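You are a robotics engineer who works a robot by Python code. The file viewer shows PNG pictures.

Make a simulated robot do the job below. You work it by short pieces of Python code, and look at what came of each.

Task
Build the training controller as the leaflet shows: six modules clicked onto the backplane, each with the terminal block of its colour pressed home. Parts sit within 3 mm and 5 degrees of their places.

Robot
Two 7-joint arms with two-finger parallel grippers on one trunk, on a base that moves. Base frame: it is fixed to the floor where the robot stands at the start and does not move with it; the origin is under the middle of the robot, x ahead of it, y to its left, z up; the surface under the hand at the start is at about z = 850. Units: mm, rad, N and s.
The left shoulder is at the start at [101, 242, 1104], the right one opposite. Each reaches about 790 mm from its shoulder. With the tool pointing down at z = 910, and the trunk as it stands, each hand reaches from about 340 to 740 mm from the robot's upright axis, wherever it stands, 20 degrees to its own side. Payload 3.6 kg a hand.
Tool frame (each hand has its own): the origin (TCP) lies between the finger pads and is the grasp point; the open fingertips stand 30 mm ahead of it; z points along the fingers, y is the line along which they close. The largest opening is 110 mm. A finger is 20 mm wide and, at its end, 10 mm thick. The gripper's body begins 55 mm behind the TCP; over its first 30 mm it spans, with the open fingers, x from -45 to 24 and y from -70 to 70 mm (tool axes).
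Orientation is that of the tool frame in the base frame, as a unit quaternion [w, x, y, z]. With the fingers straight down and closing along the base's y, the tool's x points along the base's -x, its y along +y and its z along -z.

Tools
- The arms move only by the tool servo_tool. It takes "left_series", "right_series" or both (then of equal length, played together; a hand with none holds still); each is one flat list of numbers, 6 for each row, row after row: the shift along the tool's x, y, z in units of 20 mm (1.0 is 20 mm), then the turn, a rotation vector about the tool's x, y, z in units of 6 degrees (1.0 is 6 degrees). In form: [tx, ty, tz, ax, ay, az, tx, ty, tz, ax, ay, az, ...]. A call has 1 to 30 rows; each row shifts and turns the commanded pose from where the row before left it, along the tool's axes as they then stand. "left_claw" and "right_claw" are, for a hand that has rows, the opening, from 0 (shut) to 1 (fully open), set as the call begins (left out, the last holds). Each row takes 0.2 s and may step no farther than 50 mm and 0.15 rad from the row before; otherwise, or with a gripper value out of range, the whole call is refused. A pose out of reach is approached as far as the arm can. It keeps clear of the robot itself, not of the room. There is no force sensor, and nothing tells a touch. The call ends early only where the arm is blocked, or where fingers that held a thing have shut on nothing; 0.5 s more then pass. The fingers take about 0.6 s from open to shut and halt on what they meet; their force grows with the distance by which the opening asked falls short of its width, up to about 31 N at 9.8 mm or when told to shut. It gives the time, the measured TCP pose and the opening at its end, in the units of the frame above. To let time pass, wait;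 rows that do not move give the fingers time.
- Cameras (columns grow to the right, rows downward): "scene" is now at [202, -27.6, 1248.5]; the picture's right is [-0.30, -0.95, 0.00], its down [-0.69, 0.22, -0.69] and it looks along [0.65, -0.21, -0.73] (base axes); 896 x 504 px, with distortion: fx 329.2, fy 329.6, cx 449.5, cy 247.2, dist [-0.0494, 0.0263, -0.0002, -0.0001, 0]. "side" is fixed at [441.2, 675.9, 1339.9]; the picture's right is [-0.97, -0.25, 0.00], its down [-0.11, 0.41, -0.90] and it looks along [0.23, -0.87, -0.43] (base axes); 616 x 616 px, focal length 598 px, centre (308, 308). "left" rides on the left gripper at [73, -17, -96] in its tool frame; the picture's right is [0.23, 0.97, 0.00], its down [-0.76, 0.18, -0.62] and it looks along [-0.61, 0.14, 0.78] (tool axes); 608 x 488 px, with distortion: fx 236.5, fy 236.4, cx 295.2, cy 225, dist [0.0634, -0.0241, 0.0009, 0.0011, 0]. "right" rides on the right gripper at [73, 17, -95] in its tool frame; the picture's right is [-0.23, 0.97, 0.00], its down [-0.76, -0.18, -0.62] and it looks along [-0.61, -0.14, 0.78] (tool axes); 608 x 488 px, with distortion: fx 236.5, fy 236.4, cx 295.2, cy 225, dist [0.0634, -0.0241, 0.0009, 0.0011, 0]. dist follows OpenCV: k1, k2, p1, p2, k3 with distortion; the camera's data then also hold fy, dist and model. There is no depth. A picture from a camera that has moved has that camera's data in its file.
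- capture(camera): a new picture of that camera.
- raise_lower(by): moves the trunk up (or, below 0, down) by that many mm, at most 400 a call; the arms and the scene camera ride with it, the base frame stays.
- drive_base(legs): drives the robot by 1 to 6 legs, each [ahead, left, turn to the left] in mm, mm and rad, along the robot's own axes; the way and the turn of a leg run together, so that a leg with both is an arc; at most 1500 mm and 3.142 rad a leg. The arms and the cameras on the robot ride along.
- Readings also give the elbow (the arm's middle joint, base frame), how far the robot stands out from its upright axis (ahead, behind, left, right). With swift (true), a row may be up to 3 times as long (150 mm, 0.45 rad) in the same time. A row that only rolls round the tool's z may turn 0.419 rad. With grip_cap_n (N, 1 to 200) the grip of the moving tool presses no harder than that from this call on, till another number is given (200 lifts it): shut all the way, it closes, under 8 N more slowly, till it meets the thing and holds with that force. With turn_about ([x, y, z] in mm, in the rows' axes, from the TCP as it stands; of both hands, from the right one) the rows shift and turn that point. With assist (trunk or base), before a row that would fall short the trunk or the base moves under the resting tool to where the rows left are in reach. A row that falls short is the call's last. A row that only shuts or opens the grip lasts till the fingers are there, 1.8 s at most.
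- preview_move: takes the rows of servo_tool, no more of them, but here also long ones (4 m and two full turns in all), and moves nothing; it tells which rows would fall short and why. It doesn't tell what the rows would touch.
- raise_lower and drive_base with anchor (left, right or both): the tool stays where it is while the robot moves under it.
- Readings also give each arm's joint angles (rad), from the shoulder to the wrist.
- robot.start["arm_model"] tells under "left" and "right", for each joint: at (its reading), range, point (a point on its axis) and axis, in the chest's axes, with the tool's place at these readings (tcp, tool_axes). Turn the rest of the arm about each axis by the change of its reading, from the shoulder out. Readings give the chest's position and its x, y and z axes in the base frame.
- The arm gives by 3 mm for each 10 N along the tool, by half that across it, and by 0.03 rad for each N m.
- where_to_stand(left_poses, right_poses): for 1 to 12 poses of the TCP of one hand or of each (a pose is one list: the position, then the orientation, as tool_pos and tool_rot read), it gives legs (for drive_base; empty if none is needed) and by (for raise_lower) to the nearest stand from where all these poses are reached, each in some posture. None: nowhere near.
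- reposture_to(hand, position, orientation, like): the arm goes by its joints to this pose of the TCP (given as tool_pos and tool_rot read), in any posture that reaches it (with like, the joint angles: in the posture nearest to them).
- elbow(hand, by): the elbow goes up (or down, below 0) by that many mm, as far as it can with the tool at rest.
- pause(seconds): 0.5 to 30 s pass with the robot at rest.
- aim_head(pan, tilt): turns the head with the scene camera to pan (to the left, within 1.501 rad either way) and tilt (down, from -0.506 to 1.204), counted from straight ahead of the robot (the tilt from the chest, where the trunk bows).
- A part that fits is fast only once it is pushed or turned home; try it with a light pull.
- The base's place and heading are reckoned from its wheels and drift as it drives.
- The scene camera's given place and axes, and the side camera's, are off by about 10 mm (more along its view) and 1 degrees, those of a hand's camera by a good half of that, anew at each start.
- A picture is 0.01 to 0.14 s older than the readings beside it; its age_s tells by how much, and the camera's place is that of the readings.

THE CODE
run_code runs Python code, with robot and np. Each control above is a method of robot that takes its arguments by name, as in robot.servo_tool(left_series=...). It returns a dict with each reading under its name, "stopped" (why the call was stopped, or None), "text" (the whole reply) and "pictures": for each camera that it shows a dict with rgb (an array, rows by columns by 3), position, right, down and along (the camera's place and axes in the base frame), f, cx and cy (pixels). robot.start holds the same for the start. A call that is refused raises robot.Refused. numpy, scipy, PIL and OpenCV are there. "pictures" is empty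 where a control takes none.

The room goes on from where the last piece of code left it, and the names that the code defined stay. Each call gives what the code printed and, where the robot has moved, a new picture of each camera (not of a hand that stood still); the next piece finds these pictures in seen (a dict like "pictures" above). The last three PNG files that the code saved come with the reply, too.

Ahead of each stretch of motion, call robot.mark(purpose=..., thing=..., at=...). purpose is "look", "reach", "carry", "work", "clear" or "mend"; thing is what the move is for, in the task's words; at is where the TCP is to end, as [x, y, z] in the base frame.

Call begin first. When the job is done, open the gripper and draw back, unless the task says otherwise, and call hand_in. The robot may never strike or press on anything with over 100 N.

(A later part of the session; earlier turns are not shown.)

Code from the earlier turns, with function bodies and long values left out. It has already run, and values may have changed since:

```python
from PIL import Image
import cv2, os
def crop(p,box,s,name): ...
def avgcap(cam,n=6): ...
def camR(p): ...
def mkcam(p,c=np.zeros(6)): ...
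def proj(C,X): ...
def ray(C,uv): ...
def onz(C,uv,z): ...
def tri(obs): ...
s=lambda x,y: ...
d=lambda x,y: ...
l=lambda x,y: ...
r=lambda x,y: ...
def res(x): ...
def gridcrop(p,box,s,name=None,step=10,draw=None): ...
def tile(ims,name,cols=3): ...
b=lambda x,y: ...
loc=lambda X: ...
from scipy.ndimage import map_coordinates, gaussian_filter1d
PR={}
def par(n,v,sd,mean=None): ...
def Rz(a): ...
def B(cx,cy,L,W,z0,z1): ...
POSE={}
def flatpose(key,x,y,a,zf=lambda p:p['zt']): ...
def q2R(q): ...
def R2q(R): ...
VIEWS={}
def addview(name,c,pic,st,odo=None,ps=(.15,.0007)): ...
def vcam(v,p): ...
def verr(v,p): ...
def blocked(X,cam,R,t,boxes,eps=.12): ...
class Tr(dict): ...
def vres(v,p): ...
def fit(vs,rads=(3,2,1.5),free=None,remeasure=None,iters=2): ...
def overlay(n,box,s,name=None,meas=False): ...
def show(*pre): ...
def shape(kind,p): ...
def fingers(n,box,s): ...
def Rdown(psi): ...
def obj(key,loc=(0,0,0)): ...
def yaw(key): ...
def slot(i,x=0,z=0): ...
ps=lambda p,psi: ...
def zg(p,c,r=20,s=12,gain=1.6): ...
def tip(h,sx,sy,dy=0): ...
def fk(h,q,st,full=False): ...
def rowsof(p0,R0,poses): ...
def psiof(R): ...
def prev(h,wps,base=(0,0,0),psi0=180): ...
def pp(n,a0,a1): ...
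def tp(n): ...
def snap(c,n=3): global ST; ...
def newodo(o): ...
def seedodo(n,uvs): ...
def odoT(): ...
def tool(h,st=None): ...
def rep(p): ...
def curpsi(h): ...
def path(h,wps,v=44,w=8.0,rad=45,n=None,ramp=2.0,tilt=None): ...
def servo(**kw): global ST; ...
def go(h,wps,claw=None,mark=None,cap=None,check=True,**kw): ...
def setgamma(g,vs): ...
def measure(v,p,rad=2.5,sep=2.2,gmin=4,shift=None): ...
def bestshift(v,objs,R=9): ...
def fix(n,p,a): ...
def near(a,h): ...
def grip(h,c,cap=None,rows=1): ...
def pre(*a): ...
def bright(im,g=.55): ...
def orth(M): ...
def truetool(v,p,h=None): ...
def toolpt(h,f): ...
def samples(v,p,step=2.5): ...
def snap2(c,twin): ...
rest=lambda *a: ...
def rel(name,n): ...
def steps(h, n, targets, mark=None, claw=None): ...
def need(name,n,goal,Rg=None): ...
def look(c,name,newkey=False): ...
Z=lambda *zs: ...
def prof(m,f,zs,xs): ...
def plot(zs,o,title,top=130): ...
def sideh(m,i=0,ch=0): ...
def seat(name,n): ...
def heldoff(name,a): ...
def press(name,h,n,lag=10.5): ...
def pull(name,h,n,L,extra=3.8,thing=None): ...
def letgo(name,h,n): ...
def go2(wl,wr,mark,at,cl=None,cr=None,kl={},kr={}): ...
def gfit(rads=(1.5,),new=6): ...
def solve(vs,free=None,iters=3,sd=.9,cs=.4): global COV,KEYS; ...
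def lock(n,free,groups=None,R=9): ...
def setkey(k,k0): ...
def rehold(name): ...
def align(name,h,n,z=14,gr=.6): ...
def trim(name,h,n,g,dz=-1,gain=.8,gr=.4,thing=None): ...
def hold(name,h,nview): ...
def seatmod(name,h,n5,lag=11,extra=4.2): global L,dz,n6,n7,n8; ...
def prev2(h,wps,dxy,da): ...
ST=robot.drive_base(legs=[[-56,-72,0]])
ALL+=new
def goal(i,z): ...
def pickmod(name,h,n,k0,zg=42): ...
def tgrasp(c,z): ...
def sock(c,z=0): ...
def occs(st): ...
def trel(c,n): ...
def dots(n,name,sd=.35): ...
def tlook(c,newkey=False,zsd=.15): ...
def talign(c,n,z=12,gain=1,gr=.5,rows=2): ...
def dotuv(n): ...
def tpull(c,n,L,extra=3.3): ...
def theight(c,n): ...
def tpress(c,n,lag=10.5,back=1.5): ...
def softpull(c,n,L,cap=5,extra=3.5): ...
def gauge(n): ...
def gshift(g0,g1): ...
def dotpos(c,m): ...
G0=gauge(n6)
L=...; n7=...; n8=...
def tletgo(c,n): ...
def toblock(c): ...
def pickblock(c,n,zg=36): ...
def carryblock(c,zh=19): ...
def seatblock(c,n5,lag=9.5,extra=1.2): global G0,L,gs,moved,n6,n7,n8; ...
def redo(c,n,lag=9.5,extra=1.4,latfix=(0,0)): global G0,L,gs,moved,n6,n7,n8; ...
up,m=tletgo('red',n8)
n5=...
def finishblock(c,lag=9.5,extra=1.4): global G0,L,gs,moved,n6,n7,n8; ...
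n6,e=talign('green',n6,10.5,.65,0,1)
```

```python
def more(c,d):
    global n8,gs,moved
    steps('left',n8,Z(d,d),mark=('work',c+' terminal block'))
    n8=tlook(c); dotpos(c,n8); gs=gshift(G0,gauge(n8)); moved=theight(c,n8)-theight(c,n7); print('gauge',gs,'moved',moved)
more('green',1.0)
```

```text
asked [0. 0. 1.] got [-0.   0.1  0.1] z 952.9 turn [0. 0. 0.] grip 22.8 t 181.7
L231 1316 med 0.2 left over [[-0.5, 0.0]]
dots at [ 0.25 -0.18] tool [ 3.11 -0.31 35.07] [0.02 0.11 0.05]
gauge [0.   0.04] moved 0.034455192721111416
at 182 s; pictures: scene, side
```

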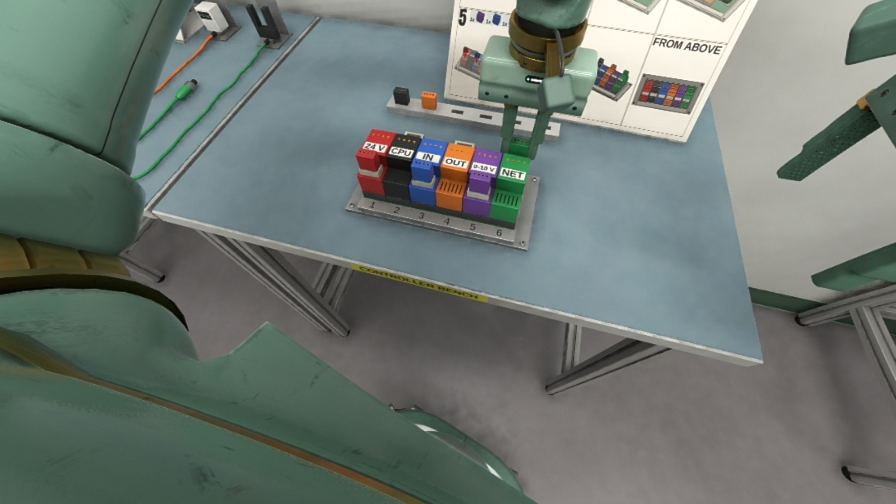

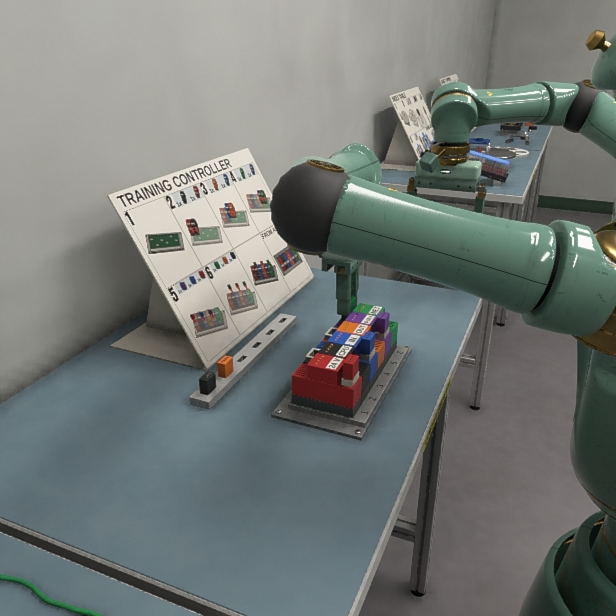

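```python
more('green',.9)
if moved<.15: up,m=tletgo('green',n8); print(gshift(G0,gauge(m)))
```

```text
asked [0.  0.  0.9] got [ 1.32 -1.08  3.2 ] z 956.1 turn [-0.22  0.13  0.12] grip 22.8 t 182.3
L233 1343 med 0.2 left over [[-0.5, 0.0]]
dots at [3.15 0.31] tool [ 3.46 -0.46 38.91] [0.11 0.31 0.05]
gauge [ 0.02 -0.14] moved 3.876298502750501
at 182 s; pictures: scene, left, side
```

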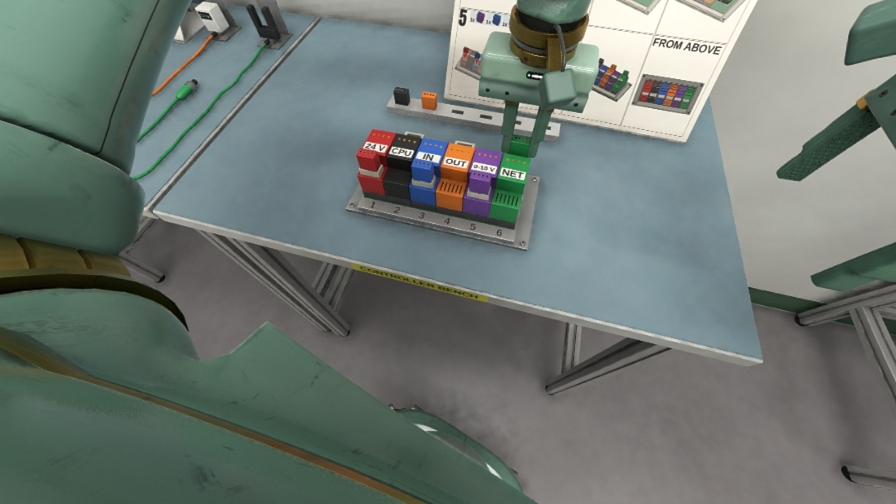

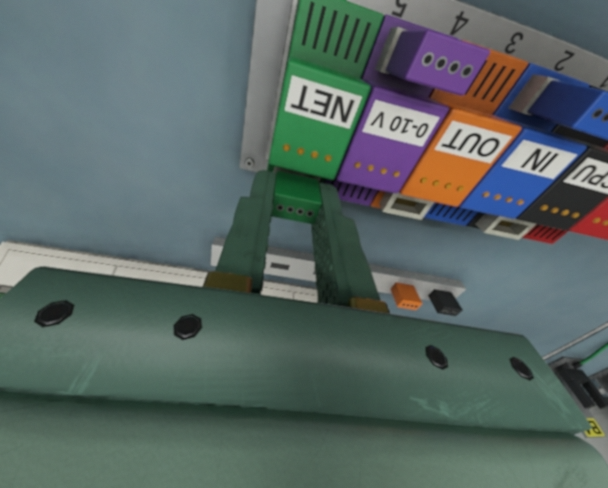

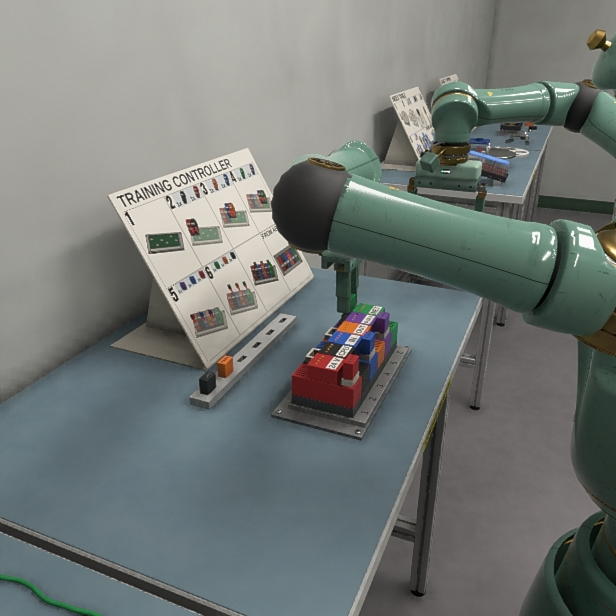

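```python
redo('green',n8,extra=1.3,latfix=(-.3,.2))
```

```text
green block vs socket [ 0.2  -0.44  4.33] [-0.13 -0.06 -0.03]
asked [-0.27  0.24  8.17] got [-0.81  0.79  9.1 ] z 965.2 turn [ 0.11 -0.01 -0.  ] grip 22.8 t 184.0
L236 1280 med 0.17 left over [[-0.5, 0.0]]
green block vs socket [-0.39 -0.42 13.29] [-0.02 -0.3  -0.05]
dots at [8.56 1.83] tool [ 2.79 -0.51 47.82] [0.   0.18 0.08]
asked [  0.27   0.22 -15.79] got [  1.01  -0.68 -13.6 ] z 951.6 turn [-0.02 -0.23 -0.12] grip 22.8 t 186.2
L239 1316 med 0.23 left over [[-0.5, 0.0]]
green block vs socket [ 0.   -0.29  0.4 ] [-0.02 -0.4   0.  ]
lag 2.8427517927927966 height 34.87262300207851 dots [-0.    0.04] gauge [0.2045, -0.0964, 0.9741]
dots at [ 0.16 -0.27] tool [ 3.15 -0.38 34.87] [0.01 0.14 0.04]
gauge [ 0.11 -0.21]
asked [0.   0.   4.14] got [0.1 0.1 0. ] z 951.6 turn [0. 0. 0.] grip 22.8 t 186.9
L241 1311 med 0.21 left over [[-0.5, 0.0]]
dots at [ 0.23 -0.25] tool [ 3.19 -0.35 34.91] [0.02 0.21 0.05]
gauge [ 0.01 -0.14] moved 0.035852120083632144
at 187 s; pictures: scene, left, side
```

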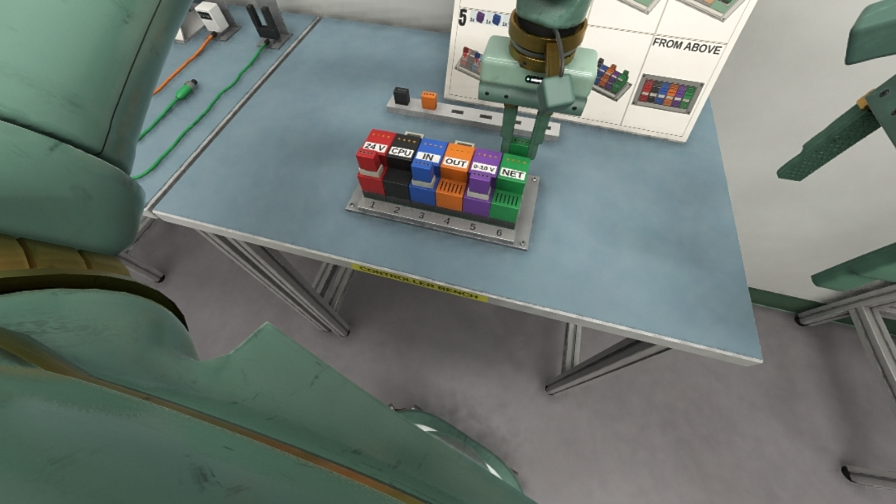

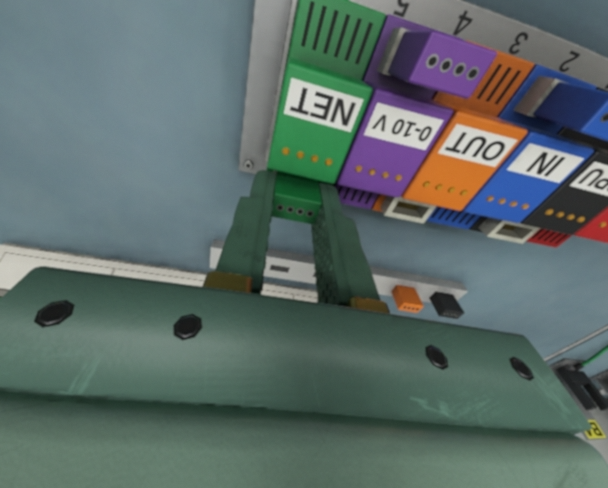

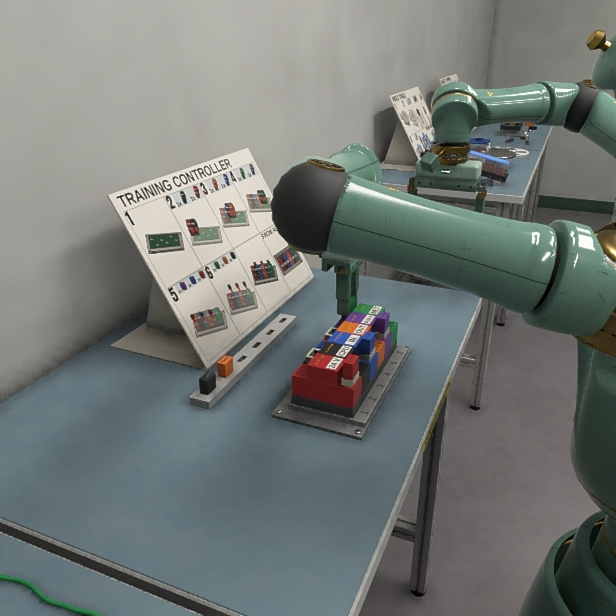

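```python
more('green',1.0)
if moved<.15:
    up,m=tletgo('green',n8)
    if up[2]>1.1:
        n=toblock('orange'); key=pickblock('orange',n); n5=carryblock('orange',21)
        Image.fromarray(bright(overlay(n5,(200,90,380,260),5),.7)).save('a.png')
```

```text
asked [0. 0. 1.] got [-0.1 -0.   0. ] z 951.6 turn [0. 0. 0.] grip 22.8 t 187.6
L243 1312 med 0.22 left over [[-0.5, 0.0]]
dots at [ 0.2  -0.23] tool [ 3.16 -0.35 34.93] [0.01 0.18 0.03]
gauge [0.01 0.08] moved 0.0620316465074211
grip 40.1 moved [-0.02 -2.53 -0.5 ] [0. 0. 0.]
L246 1265 med 0.2 left over [[-1.0, 0.0]]
{'L246': (1263, 0.19)}
green block vs socket [ 0.09 -0.19  0.03] [0.   0.   0.27]
dots at [ 0.13 -0.23] tool [ 3.2  -1.18 35.31] [0.04 0.04 0.08]
spring [ 0.04 -0.83  0.38] 188.3
at 188 s; pictures: scene, left, side
```

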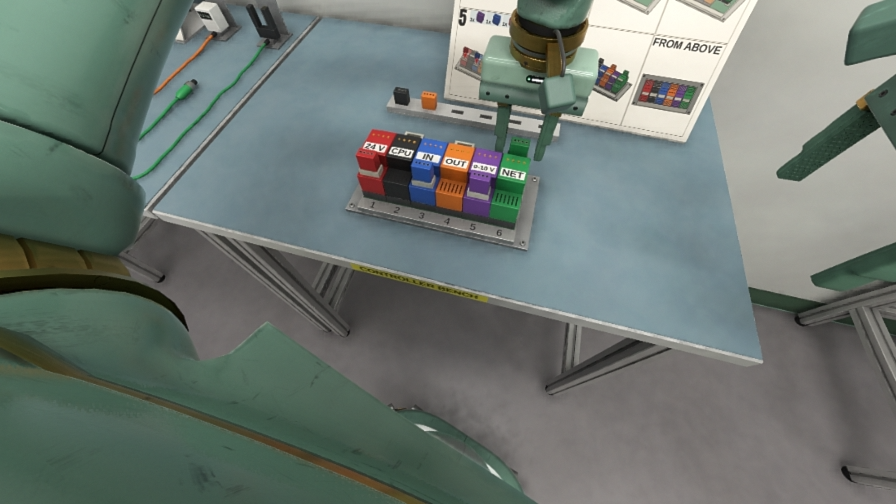

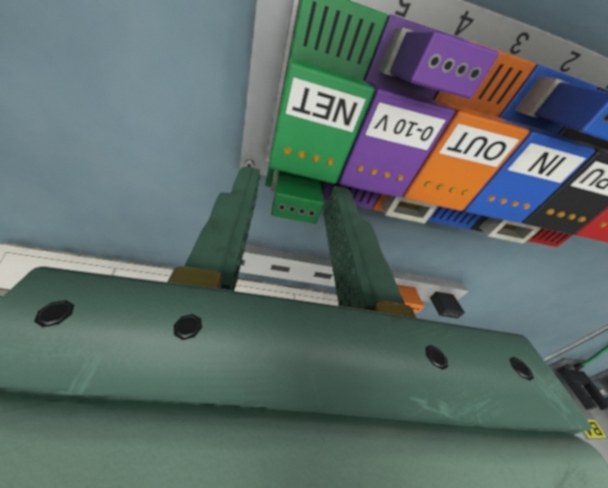

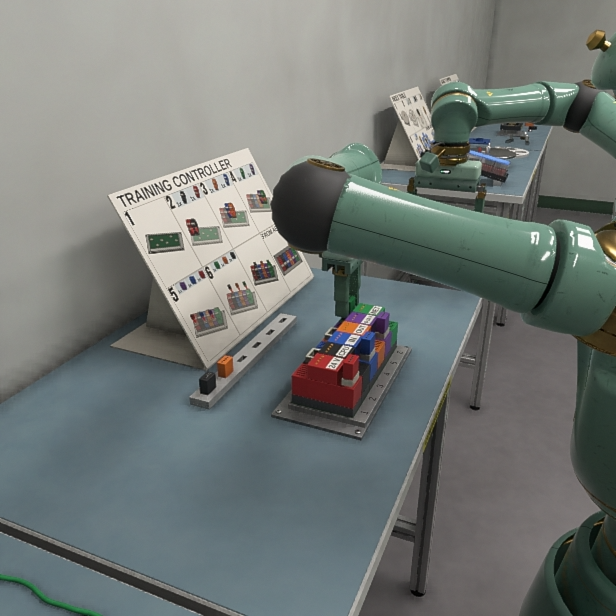

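```python
print(gshift(G0,gauge(m)),ST['chest axes'][2],ST['chest position'])
for q in ['L224','L227','L229','L231','L233','L236','L239','L241','L243','L246']:
    st=VIEWS[q]['st']; print(q,st['chest axes'][2],st['chest position'],st['left_elbow'],st['t'])
```

```text
[-0.02  0.  ] [0.205, -0.0968, 0.974] [161.6, -115.1, 1108.6]
L224 [0.205, -0.0967, 0.974] [161.8, -114.9, 1108.8] [584.8, 107.9, 1180.4] 178.2
L227 [0.2047, -0.0965, 0.9741] [161.5, -114.6, 1108.7] [584.9, 105.2, 1172.9] 180.5
L229 [0.2051, -0.0968, 0.9739] [161.8, -114.9, 1108.6] [588.2, 104.1, 1174.9] 181.2
L231 [0.2053, -0.0969, 0.9739] [162.0, -115.0, 1108.6] [590.2, 106.2, 1173.8] 181.7
L233 [0.2045, -0.0966, 0.9741] [161.4, -114.8, 1108.9] [586.8, 109.6, 1175.2] 182.3
L236 [0.205, -0.0967, 0.974] [161.8, -114.9, 1108.8] [585.4, 105.4, 1180.2] 184.0
L239 [0.2045, -0.0964, 0.9741] [161.3, -113.9, 1109.1] [588.8, 106.9, 1171.3] 186.2
L241 [0.2049, -0.0967, 0.974] [161.7, -114.2, 1109.2] [588.8, 106.9, 1171.3] 186.9
L243 [0.2052, -0.0967, 0.9739] [161.7, -115.0, 1108.5] [588.5, 108.9, 1174.0] 187.6
L246 [0.205, -0.0968, 0.974] [161.6, -115.1, 1108.6] [588.5, 108.9, 1174.0] 188.3
at 188 s; pictures: none, as the robot has not moved
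```

```python
n=toblock('orange'); key=pickblock('orange',n); n5=carryblock('orange',21)
Image.fromarray(bright(overlay(n5,(200,90,380,260),5),.7)).save('a.png')
```

```text
left 10 rows; at [758.04 -26.35 934.6 ] err [-2.12  2.37  2.39] rot err [0.02 0.23 0.16] grip 40.1 q [1.951, 0.84, -1.751, 1.41, 2.271, -1.848, 1.415] chest z 1108.6
L248 87 med 0.19 left over [[0.0, 0.0]]
block in tool [-2.16 -3.95 71.68]
left 4 rows; at [762.02 -30.78 896.5 ] err [ 0.81  0.04 -2.41] rot err [-0.24 -0.1  -0.27] grip 40.1 q [1.871, 0.813, -1.744, 1.379, 2.183, -1.761, 1.382] chest z 1108.6
L249 104 med 0.17 left over [[0.0, 0.0]]
block in tool [ 3.9   1.72 35.56]
grip 22.8 moved [ 0.46  0.33 -0.8 ] [0.01 0.11 0.  ]
L251 117 med 0.31 left over [[0.0, 0.0]]
torangeH250.0=3.36 torangeH250.1=0.04 torangeH250.2=35.53 torangeH250.3=0.01 torangeH250.4=0.02 torangeH250.5=0.03
[295.28 209.39]
left 11 rows; at [ 615.89 -100.38  974.7 ] err [1.43 0.56 0.06] rot err [ 0.34 -0.03  0.27] grip 22.8 q [2.126, 0.787, -1.789, 1.913, 2.365, -1.82, 1.936] chest z 1108.6
L253 1506 med 0.29 left over [[0.0, 0.0]]
torangeH252.0=3.21 torangeH252.1=0.05 torangeH252.2=35.51 torangeH252.3=0.02 torangeH252.4=-0.09 torangeH252.5=0.03
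[295.29 209.41]
orange block vs socket [ 1.89  0.73 22.12] [-0.45 -0.27 -0.2 ]
at 195 s; pictures: scene, left, side, a.png
```

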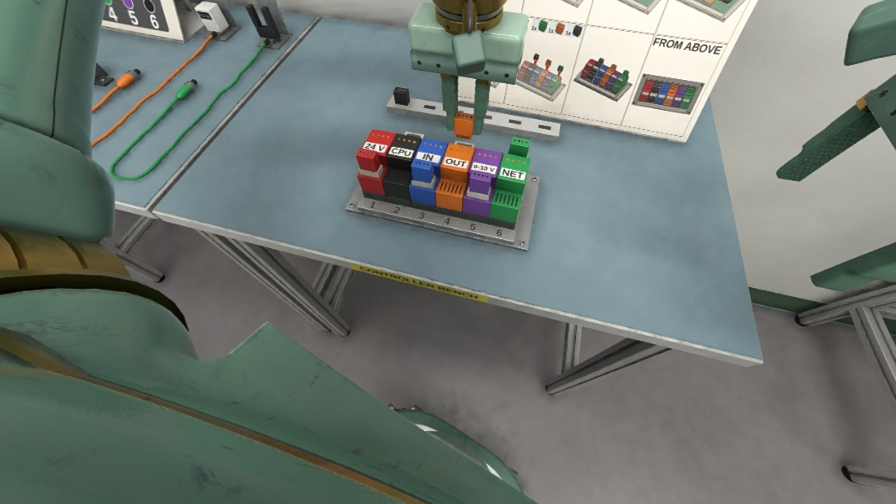

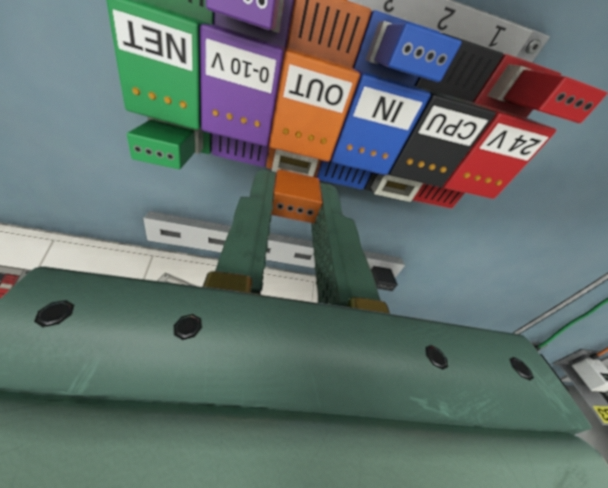

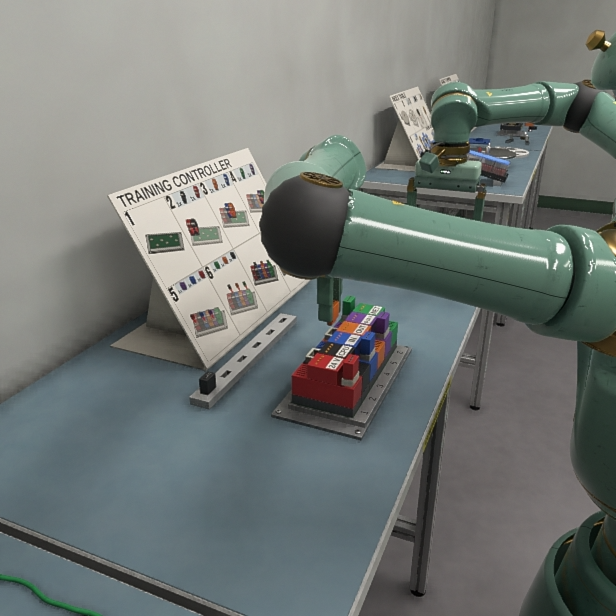

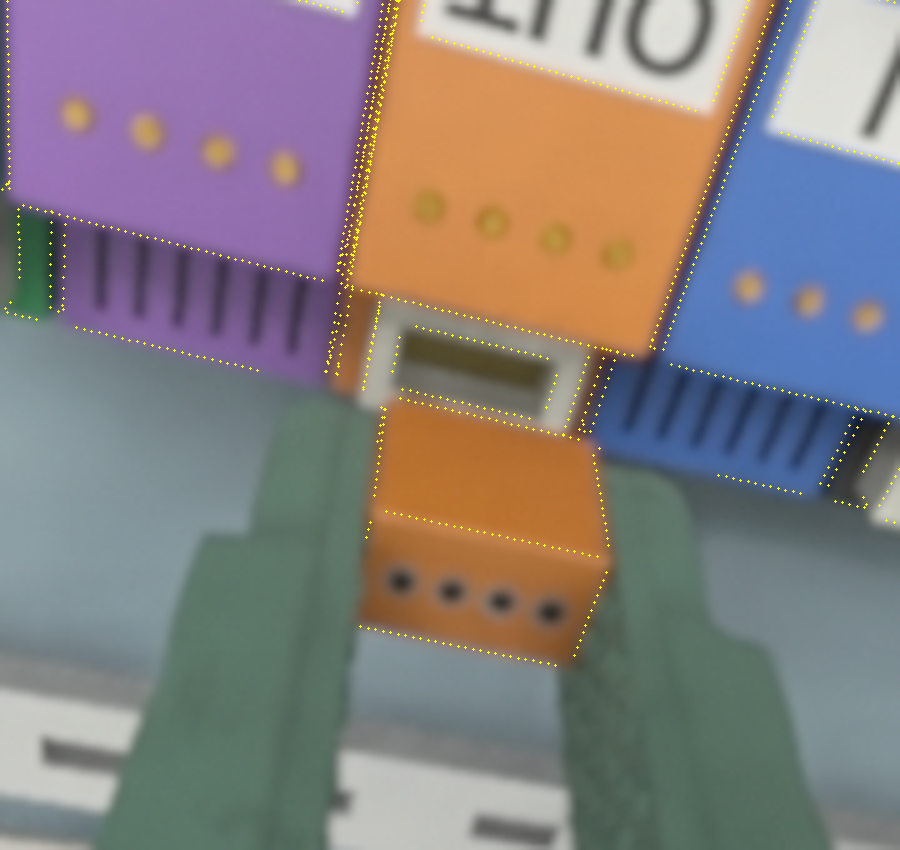

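```python
seatblock('orange',n5,extra=1.5)
print(moved)
```

```text
asked [ -1.92  -0.59 -10.12] got [-4.09 -0.57 -9.8 ] z 964.9 turn [ 0.46 -0.03  0.11] grip 22.8 t 196.0
L254 1735 med 0.31 left over [[0.0, 0.0]]
orange block vs socket [-1.47 -0.04 11.85] [-0.   -0.22 -0.14]
asked [ 1.21 -0.14 -0.85] got [ 1.7   0.13 -2.4 ] z 962.5 turn [-0.    0.   -0.11] grip 22.8 t 196.5
L255 1771 med 0.32 left over [[0.0, 0.0]]
orange block vs socket [-0.04  0.41 10.21] [ 0.01 -0.15 -0.16]
asked [ -0.01  -0.24 -12.71] got [  0.01  -0.8  -10.1 ] z 952.4 turn [-0.12 -0.11  0.24] grip 22.8 t 198.7
L258 1786 med 0.34 left over [[0.0, 0.0]]
orange block vs socket [ 0.62 -0.09  0.05] [-0.15 -0.47 -0.11]
lag 2.526414139763915 height 35.51913798205544 dots [0.26 0.12] gauge [0.2051, -0.0966, 0.974]
dots at [0.49 0.03] tool [ 3.67 -0.15 35.52] [ 0.09 -0.22  0.08]
gauge [ 0.06 -0.08]
asked [0.   0.   4.03] got [0. 0. 0.] z 952.4 turn [0. 0. 0.] grip 22.8 t 199.4
L260 1786 med 0.34 left over [[0.0, 0.0]]
dots at [0.49 0.05] tool [ 3.66 -0.13 35.54] [ 0.1  -0.22  0.08]
gauge [-0.02  0.09] moved 0.015924820023087705
0.015924820023087705
at 199 s; pictures: scene, left, side
```

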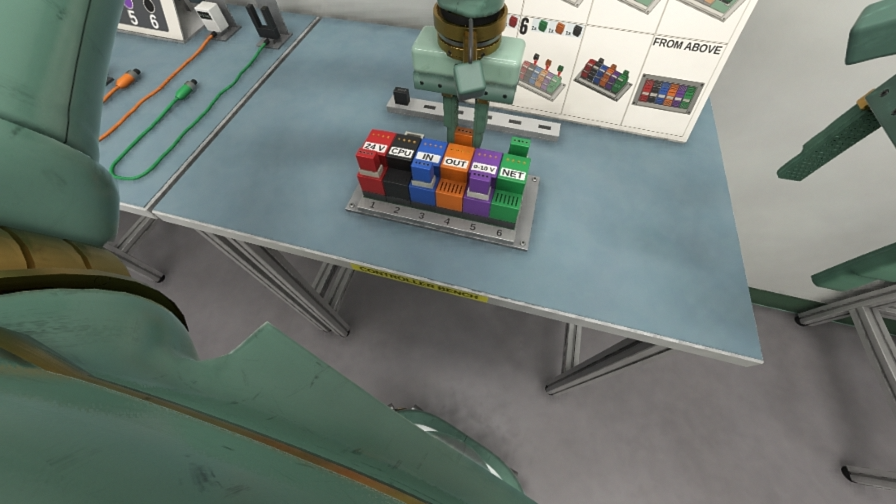

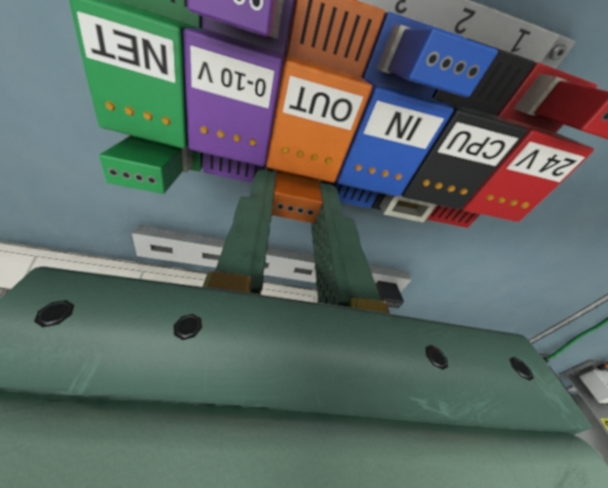

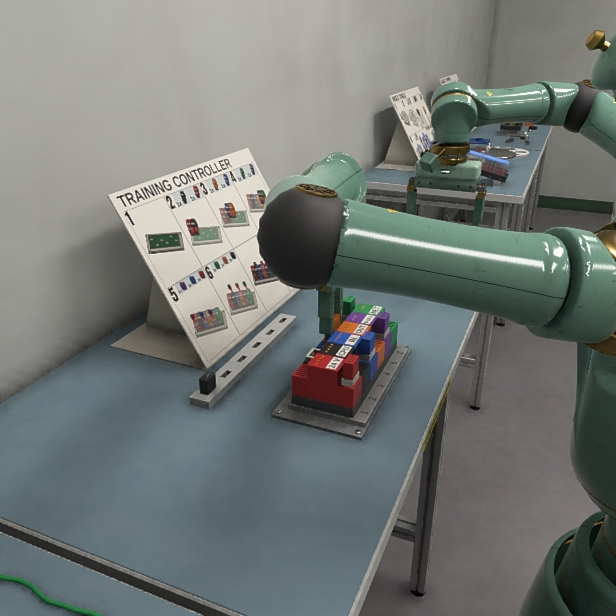

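```python
more('orange',0.7)
print(moved)
```

```text
asked [0.  0.  0.7] got [ 0.9  -0.28  2.6 ] z 955.0 turn [ 0.36  0.21 -0.24] grip 22.8 t 199.9
L262 1647 med 0.34 left over [[-0.5, 0.0]]
dots at [ 2.51 -0.52] tool [ 4.17 -1.16 37.82] [-0.22 -0.01  0.19]
gauge [ 0.01 -0.07] moved 2.3027836728904276
2.3027836728904276
at 200 s; pictures: scene, side
```

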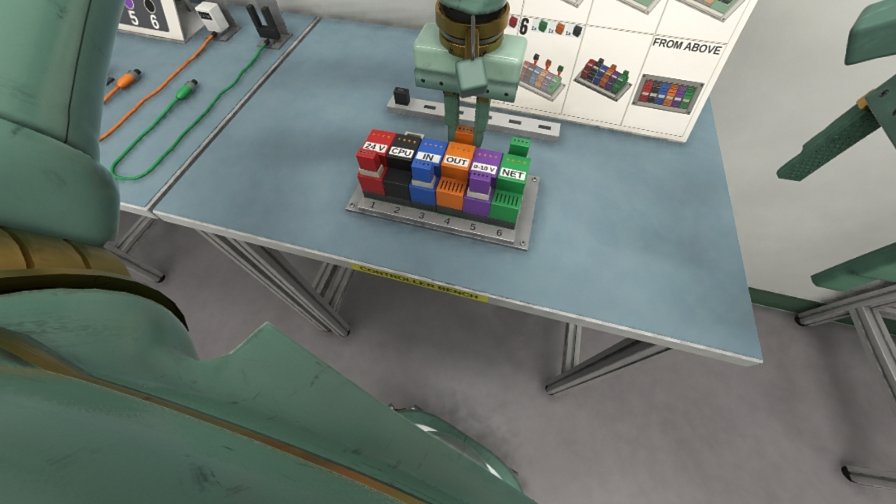

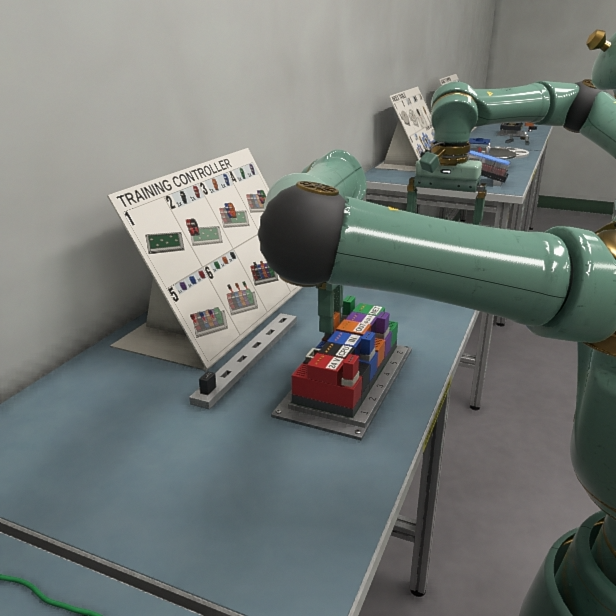

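```python
trel('orange',n6);trel('orange',n7);trel('orange',n8)
```

```text
orange block vs socket [-0.04  0.41 10.21] [ 0.01 -0.15 -0.16]
orange block vs socket [ 0.61 -0.1   0.05] [-0.15 -0.47 -0.11]
orange block vs socket [ 0.98 -0.9   2.36] [ 0.17 -0.26 -0.22]
at 200 s; pictures: none, as the robot has not moved
```

```python
redo('orange',n8,lag=10.5,extra=1.5,latfix=(-0.9,0.6))
print(moved)
```

```text
orange block vs socket [ 0.98 -0.9   2.36] [ 0.17 -0.26 -0.22]
asked [-0.8   0.73 10.14] got [-1.5  -0.03  9.9 ] z 964.9 turn [-0.35 -0.09  0.24] grip 22.8 t 201.8
L265 1535 med 0.33 left over [[0.0, 0.0]]
orange block vs socket [ 0.36  0.21 12.24] [-0.03 -0.4  -0.12]
dots at [8.62 2.37] tool [ 3.57  0.09 47.65] [-0.04 -0.14  0.09]
asked [ -0.24  -0.09 -14.74] got [  1.39   0.72 -11.5 ] z 953.4 turn [-0.12 -0.11 -0.  ] grip 22.8 t 203.9
L268 1791 med 0.36 left over [[0.0, 0.0]]
orange block vs socket [ 0.56 -0.11  0.27] [-0.24 -0.62 -0.11]
lag 2.7514581212994926 height 35.6579250279749 dots [ 0.   -0.03] gauge [0.205, -0.0969, 0.974]
dots at [0.51 0.09] tool [ 3.63 -0.08 35.66] [ 0.16 -0.19  0.08]
gauge [ 0.06 -0.14]
asked [0.   0.   4.25] got [ 0.  -0.1  0. ] z 953.4 turn [ 0.11 -0.01  0.  ] grip 22.8 t 204.6
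L270 1790 med 0.36 left over [[0.0, 0.0]]
dots at [0.53 0.06] tool [ 3.64 -0.12 35.66] [ 0.11 -0.16  0.07]
gauge [0.01 0.13] moved 0.003982396146511746
0.003982396146511746
at 205 s; pictures: scene, side
```

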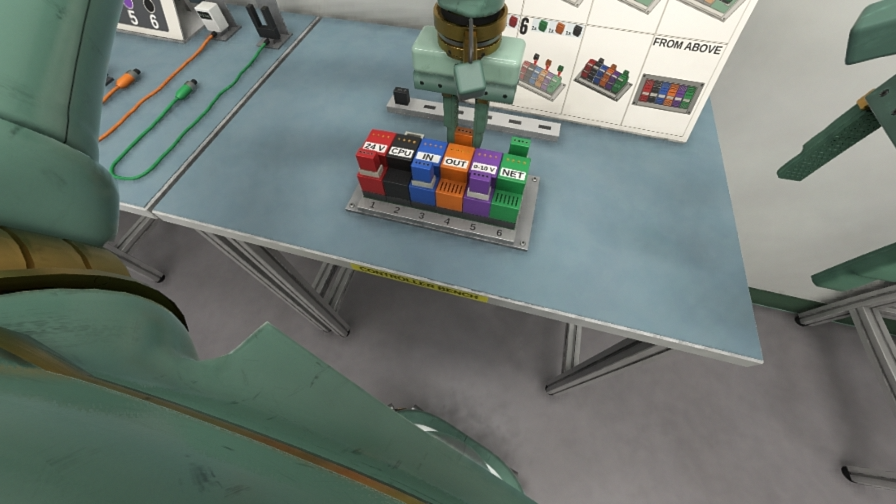

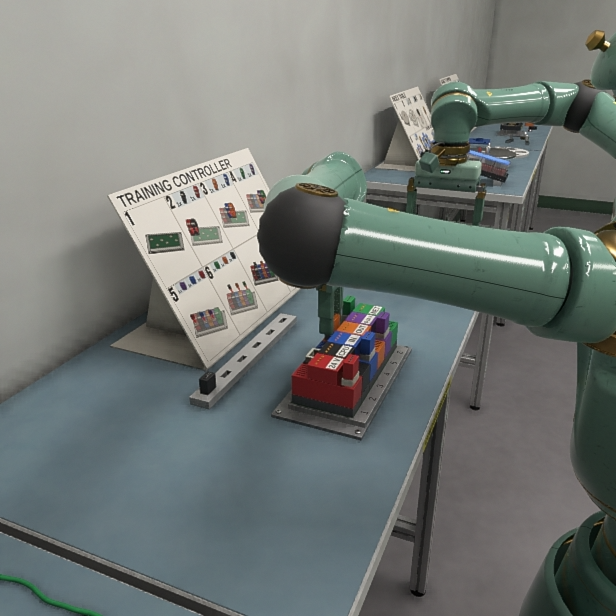

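```python
up,m=tletgo('orange',n8)
```

```text
grip 39.9 moved [ 1.07  0.33 -1.4 ] [ 0.12  0.1  -0.  ]
L273 1744 med 0.35 left over [[0.0, 0.0]]
{'L273': (1749, 0.33)}
orange block vs socket [0.37 0.02 0.03] [0.   0.   0.34]
dots at [ 0.41 -0.  ] tool [ 3.44 -0.1  37.13] [-0.   -0.16  0.06]
spring [-0.2   0.01  1.47] 205.4
at 205 s; pictures: scene, left, side
```

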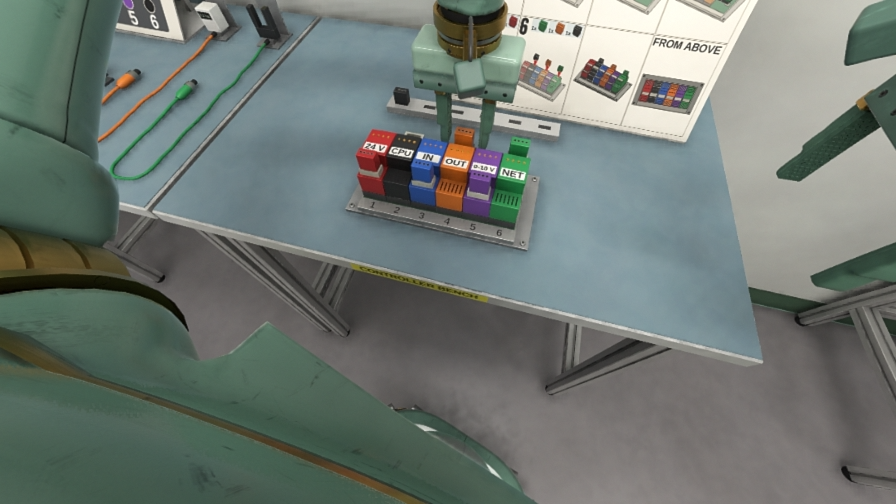

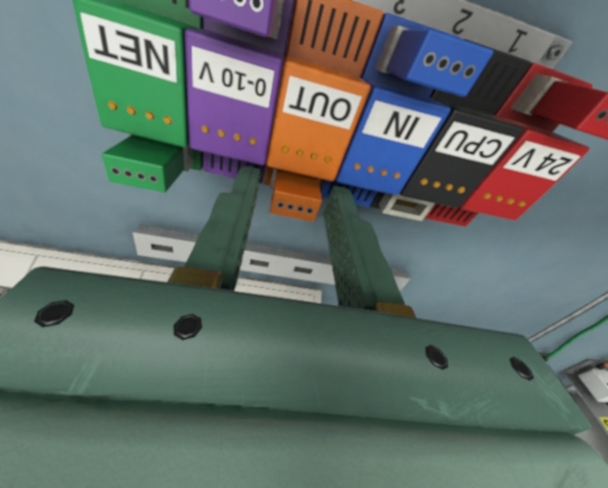

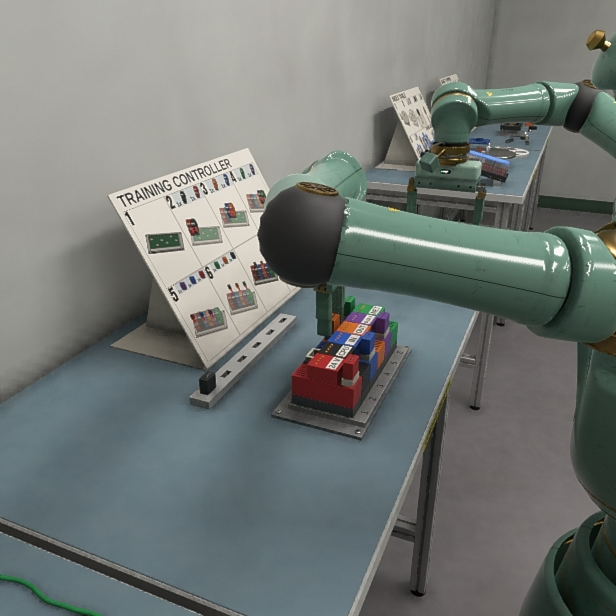

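```python
n=toblock('black')
```

```text
left 10 rows; at [769.14  21.05 933.3 ] err [1.6  0.37 1.09] rot err [ 0.11 -0.01  0.04] grip 39.9 q [1.944, 0.93, -1.733, 1.401, 2.258, -1.869, 1.33] chest z 1108.6
L274 48 med 0.12 left over [[-0.5, 0.0]]
block in tool [ 3.19  0.02 72.03]
at 208 s; pictures: scene, left, side
```

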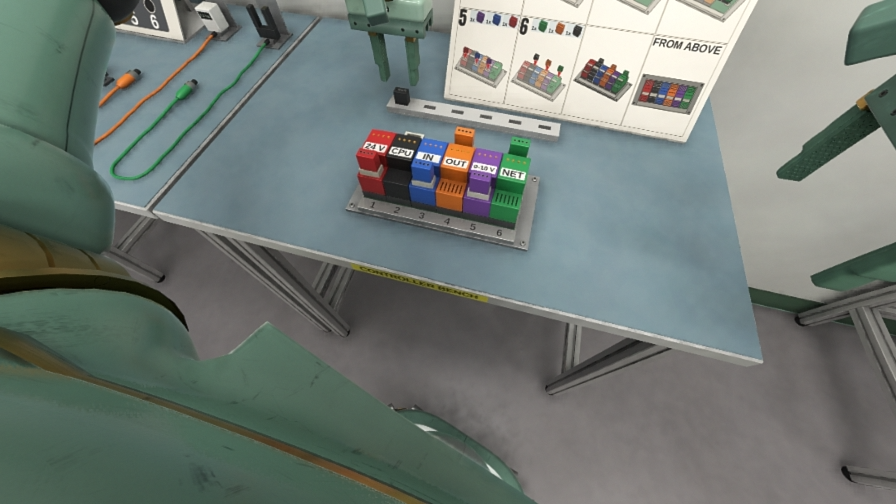

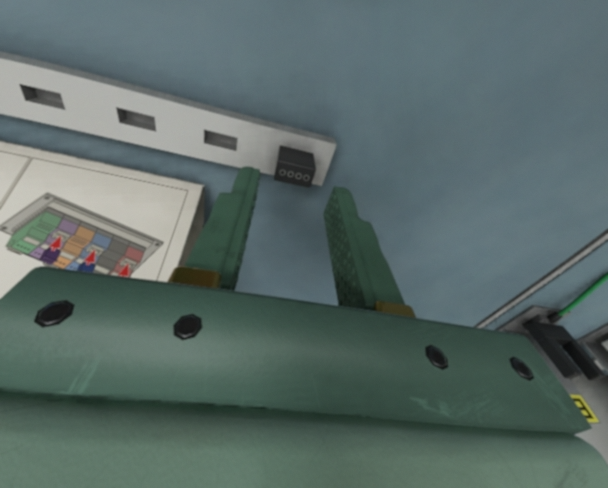

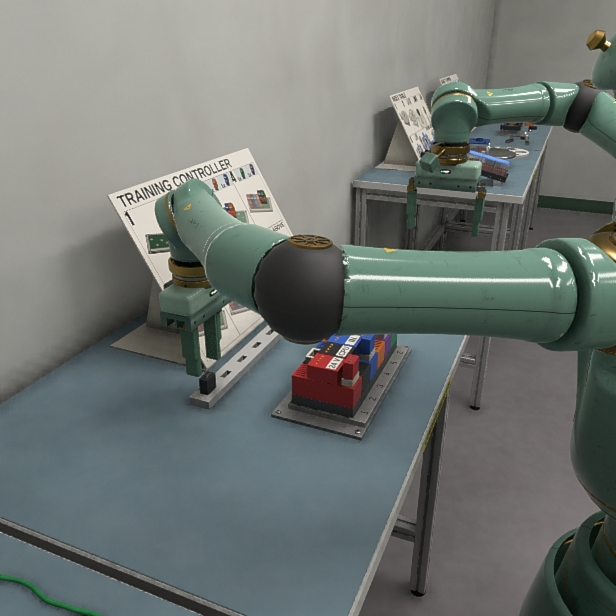

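```python
try:
    print(dots(n,'tblack')); print(dotuv(n))
except Exception as e: print('err',e)
show(n+':')
```

```text
[2.76 4.09]
[297.79 179.34]
L274:0=-0.59 L274:1=0.25 L274:2=-0.23 L274:3=0.05 L274:4=0.16 L274:5=0.03
at 208 s; pictures: none, as the robot has not moved
```

```python
def dots(n,name,sd=.35):
    v=VIEWS[n]; C=vcam(v,PR)
    def mk(j): return lambda p,v:(lambda Rt:Rt[1]+Rt[0]@[0,j*p['dp'],p['th']+p['dh']])(POSE[v['objs'][name][1]](p,v))
    fs=[mk(j) for j in(-1.5,-.5,.5,1.5)]; uv=proj(C,np.array([f(PR,v) for f in fs])); sp=np.linalg.norm(uv[1]-uv[0])
    g=v['img'].mean(2); D=cv2.GaussianBlur(g,(0,0),sp*.24)-cv2.GaussianBlur(g,(0,0),sp*.12)
    val=lambda Q:map_coordinates(D,[Q[...,1]-.5,Q[...,0]-.5],order=3,mode='nearest')
    gv=lambda Q:map_coordinates(g,[Q[...,1]-.5,Q[...,0]-.5],order=1,mode='nearest')
    sh=np.array([[a,b] for a in np.arange(-3,3.1,.5) for b in np.arange(-6,6.1,.5)])
    if name=='tblack':
        ring=np.array([[np.cos(a),np.sin(a)] for a in np.arange(8)*np.pi/4])*sp*.3
        Q=uv[None]+sh[:,None]; sc=(gv(Q[:,:,None]+ring).min(2)-gv(Q)).sum(1); s0=sh[sc.argmax()]
    else: s0=sh[val(uv[None]+sh[:,None]).sum(1).argmax()]
    sh=np.array([[a,b] for a in np.arange(-1.2,1.21,.05) for b in np.arange(-1.2,1.21,.05)]); m=uv+s0+sh[val(uv[None]+s0+sh[:,None]).argmax(0)]
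    v['pts']=[q for q in v['pts'] if getattr(q[0],'nm',None)!=name]
    for f,q in zip(fs,m): f.nm=name; v['pts'].append((f,q,sd))
    return (m-uv).mean(0)
print(dots(n,'tblack')); print([q[1] for q in VIEWS[n]['pts']])
def showdots(n,box,s,name):
    v=VIEWS[n]; im=overlay(n,box,s)
    for q in v['pts']:
        u=(q[1]-np.array(box[:2]))*s; cv2.circle(im,(int(u[0]),int(u[1])),3,(255,0,0),-1)
    Image.fromarray(im).save(name)
showdots(n,(250,125,350,205),9,'o.png')
```

```text
[-0.49  0.02]
[array([282.5 , 172.59]), array([290.73, 174.35]), array([298.62, 176.13]), array([306.32, 178.04])]
at 208 s; pictures: o.png
```

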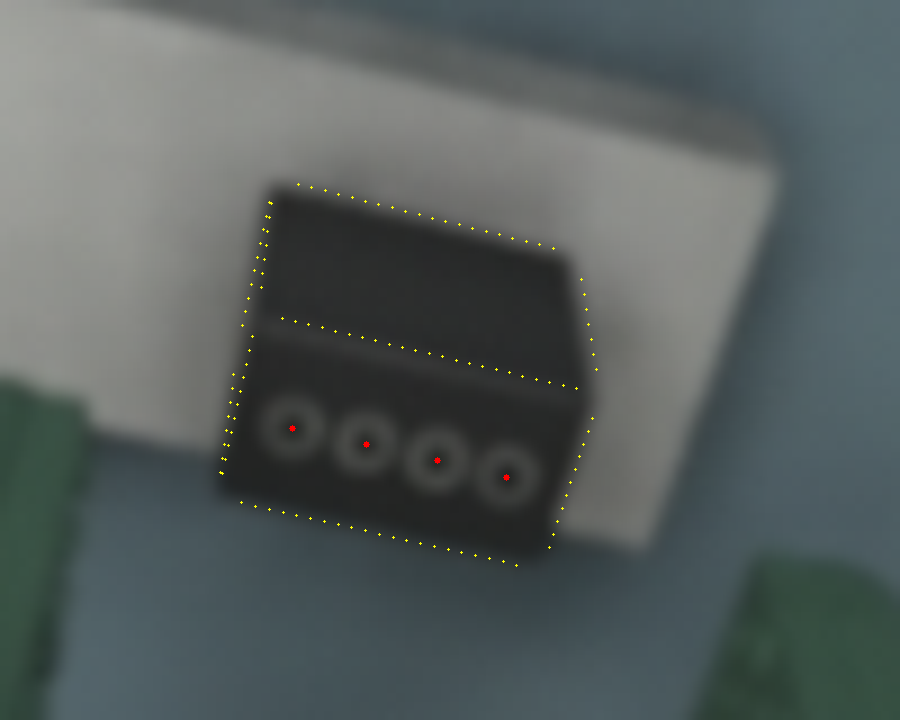

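```python
solve([n],pre(n+':'),2,sd=.5); R,t=truetool(VIEWS[n],PR); print('block in tool',R.T@(obj('tblack0')-t))
key=pickblock('black',n)
showdots(ALL[-1],(250,150,350,240),8,'o.png')
```

```text
block in tool [ 3.18 -0.16 72.01]
left 4 rows; at [764.83  21.48 896.4 ] err [-2.99  0.31 -0.9 ] rot err [-0.1   0.12 -0.34] grip 39.9 q [1.862, 0.939, -1.73, 1.419, 2.175, -1.775, 1.307] chest z 1108.6
L275 63 med 0.23 left over [[0.0, 0.0]]
block in tool [ 0.12 -0.64 33.64]
grip 22.4 moved [ 0.35 -0.36 -0.3 ] [0. 0. 0.]
L277 63 med 0.2 left over [[0.0, 0.0]]
tblackH276.0=-0.12 tblackH276.1=0.00 tblackH276.2=33.69 tblackH276.3=0.11 tblackH276.4=-0.26 tblackH276.5=-0.10
[293.66 216.86]
at 210 s; pictures: scene, left, side, o.png
```

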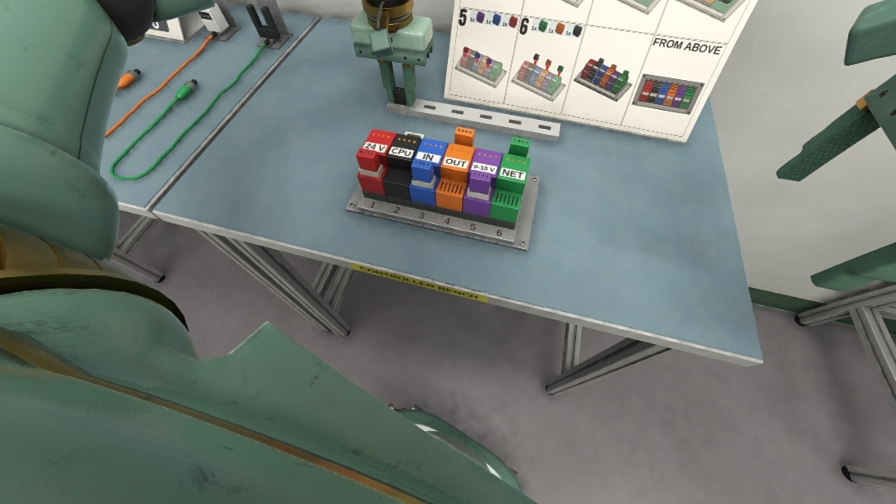

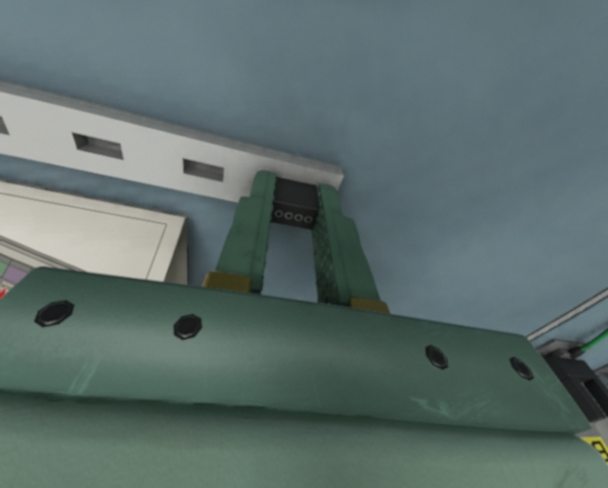

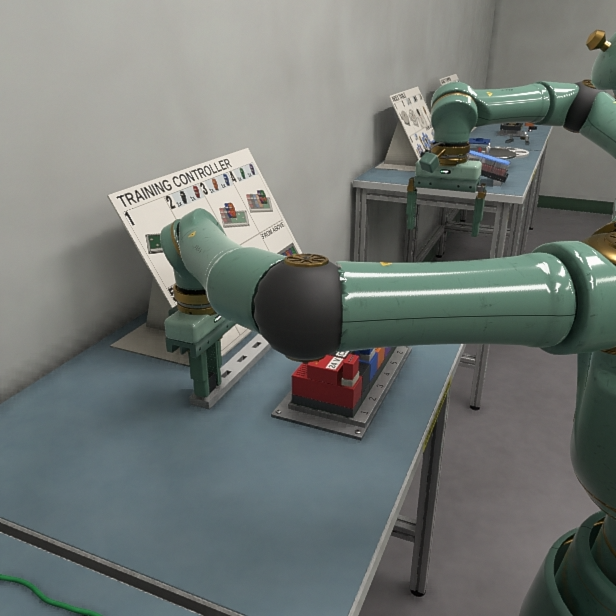

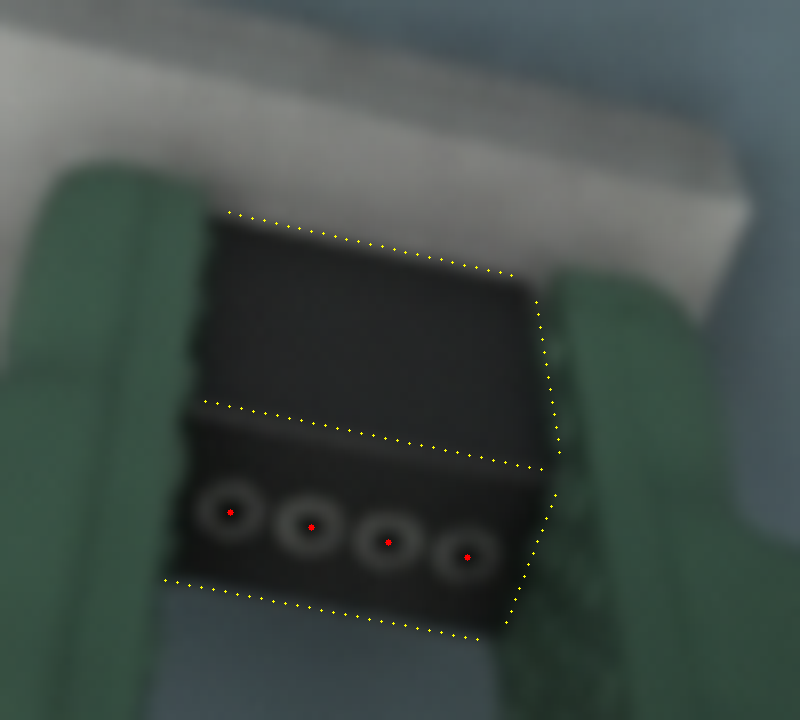

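```python
n5=carryblock('black',21)
showdots(n5,(250,150,350,240),8,'o.png')
```

```text
left 11 rows; at [621.86 -28.57 972.9 ] err [0.22 0.38 0.1 ] rot err [0.01 0.11 0.04] grip 22.4 q [2.128, 1.011, -1.778, 2.012, 2.37, -1.901, 1.868] chest z 1108.6
L279 1478 med 0.31 left over [[0.0, 0.0]]
tblackH278.0=-0.10 tblackH278.1=0.02 tblackH278.2=33.70 tblackH278.3=0.14 tblackH278.4=-0.25 tblackH278.5=-0.13
[293.71 216.9 ]
black block vs socket [ 1.43  0.57 21.7 ] [-0.17 -0.29  0.07]
at 213 s; pictures: scene, left, side, o.png
```

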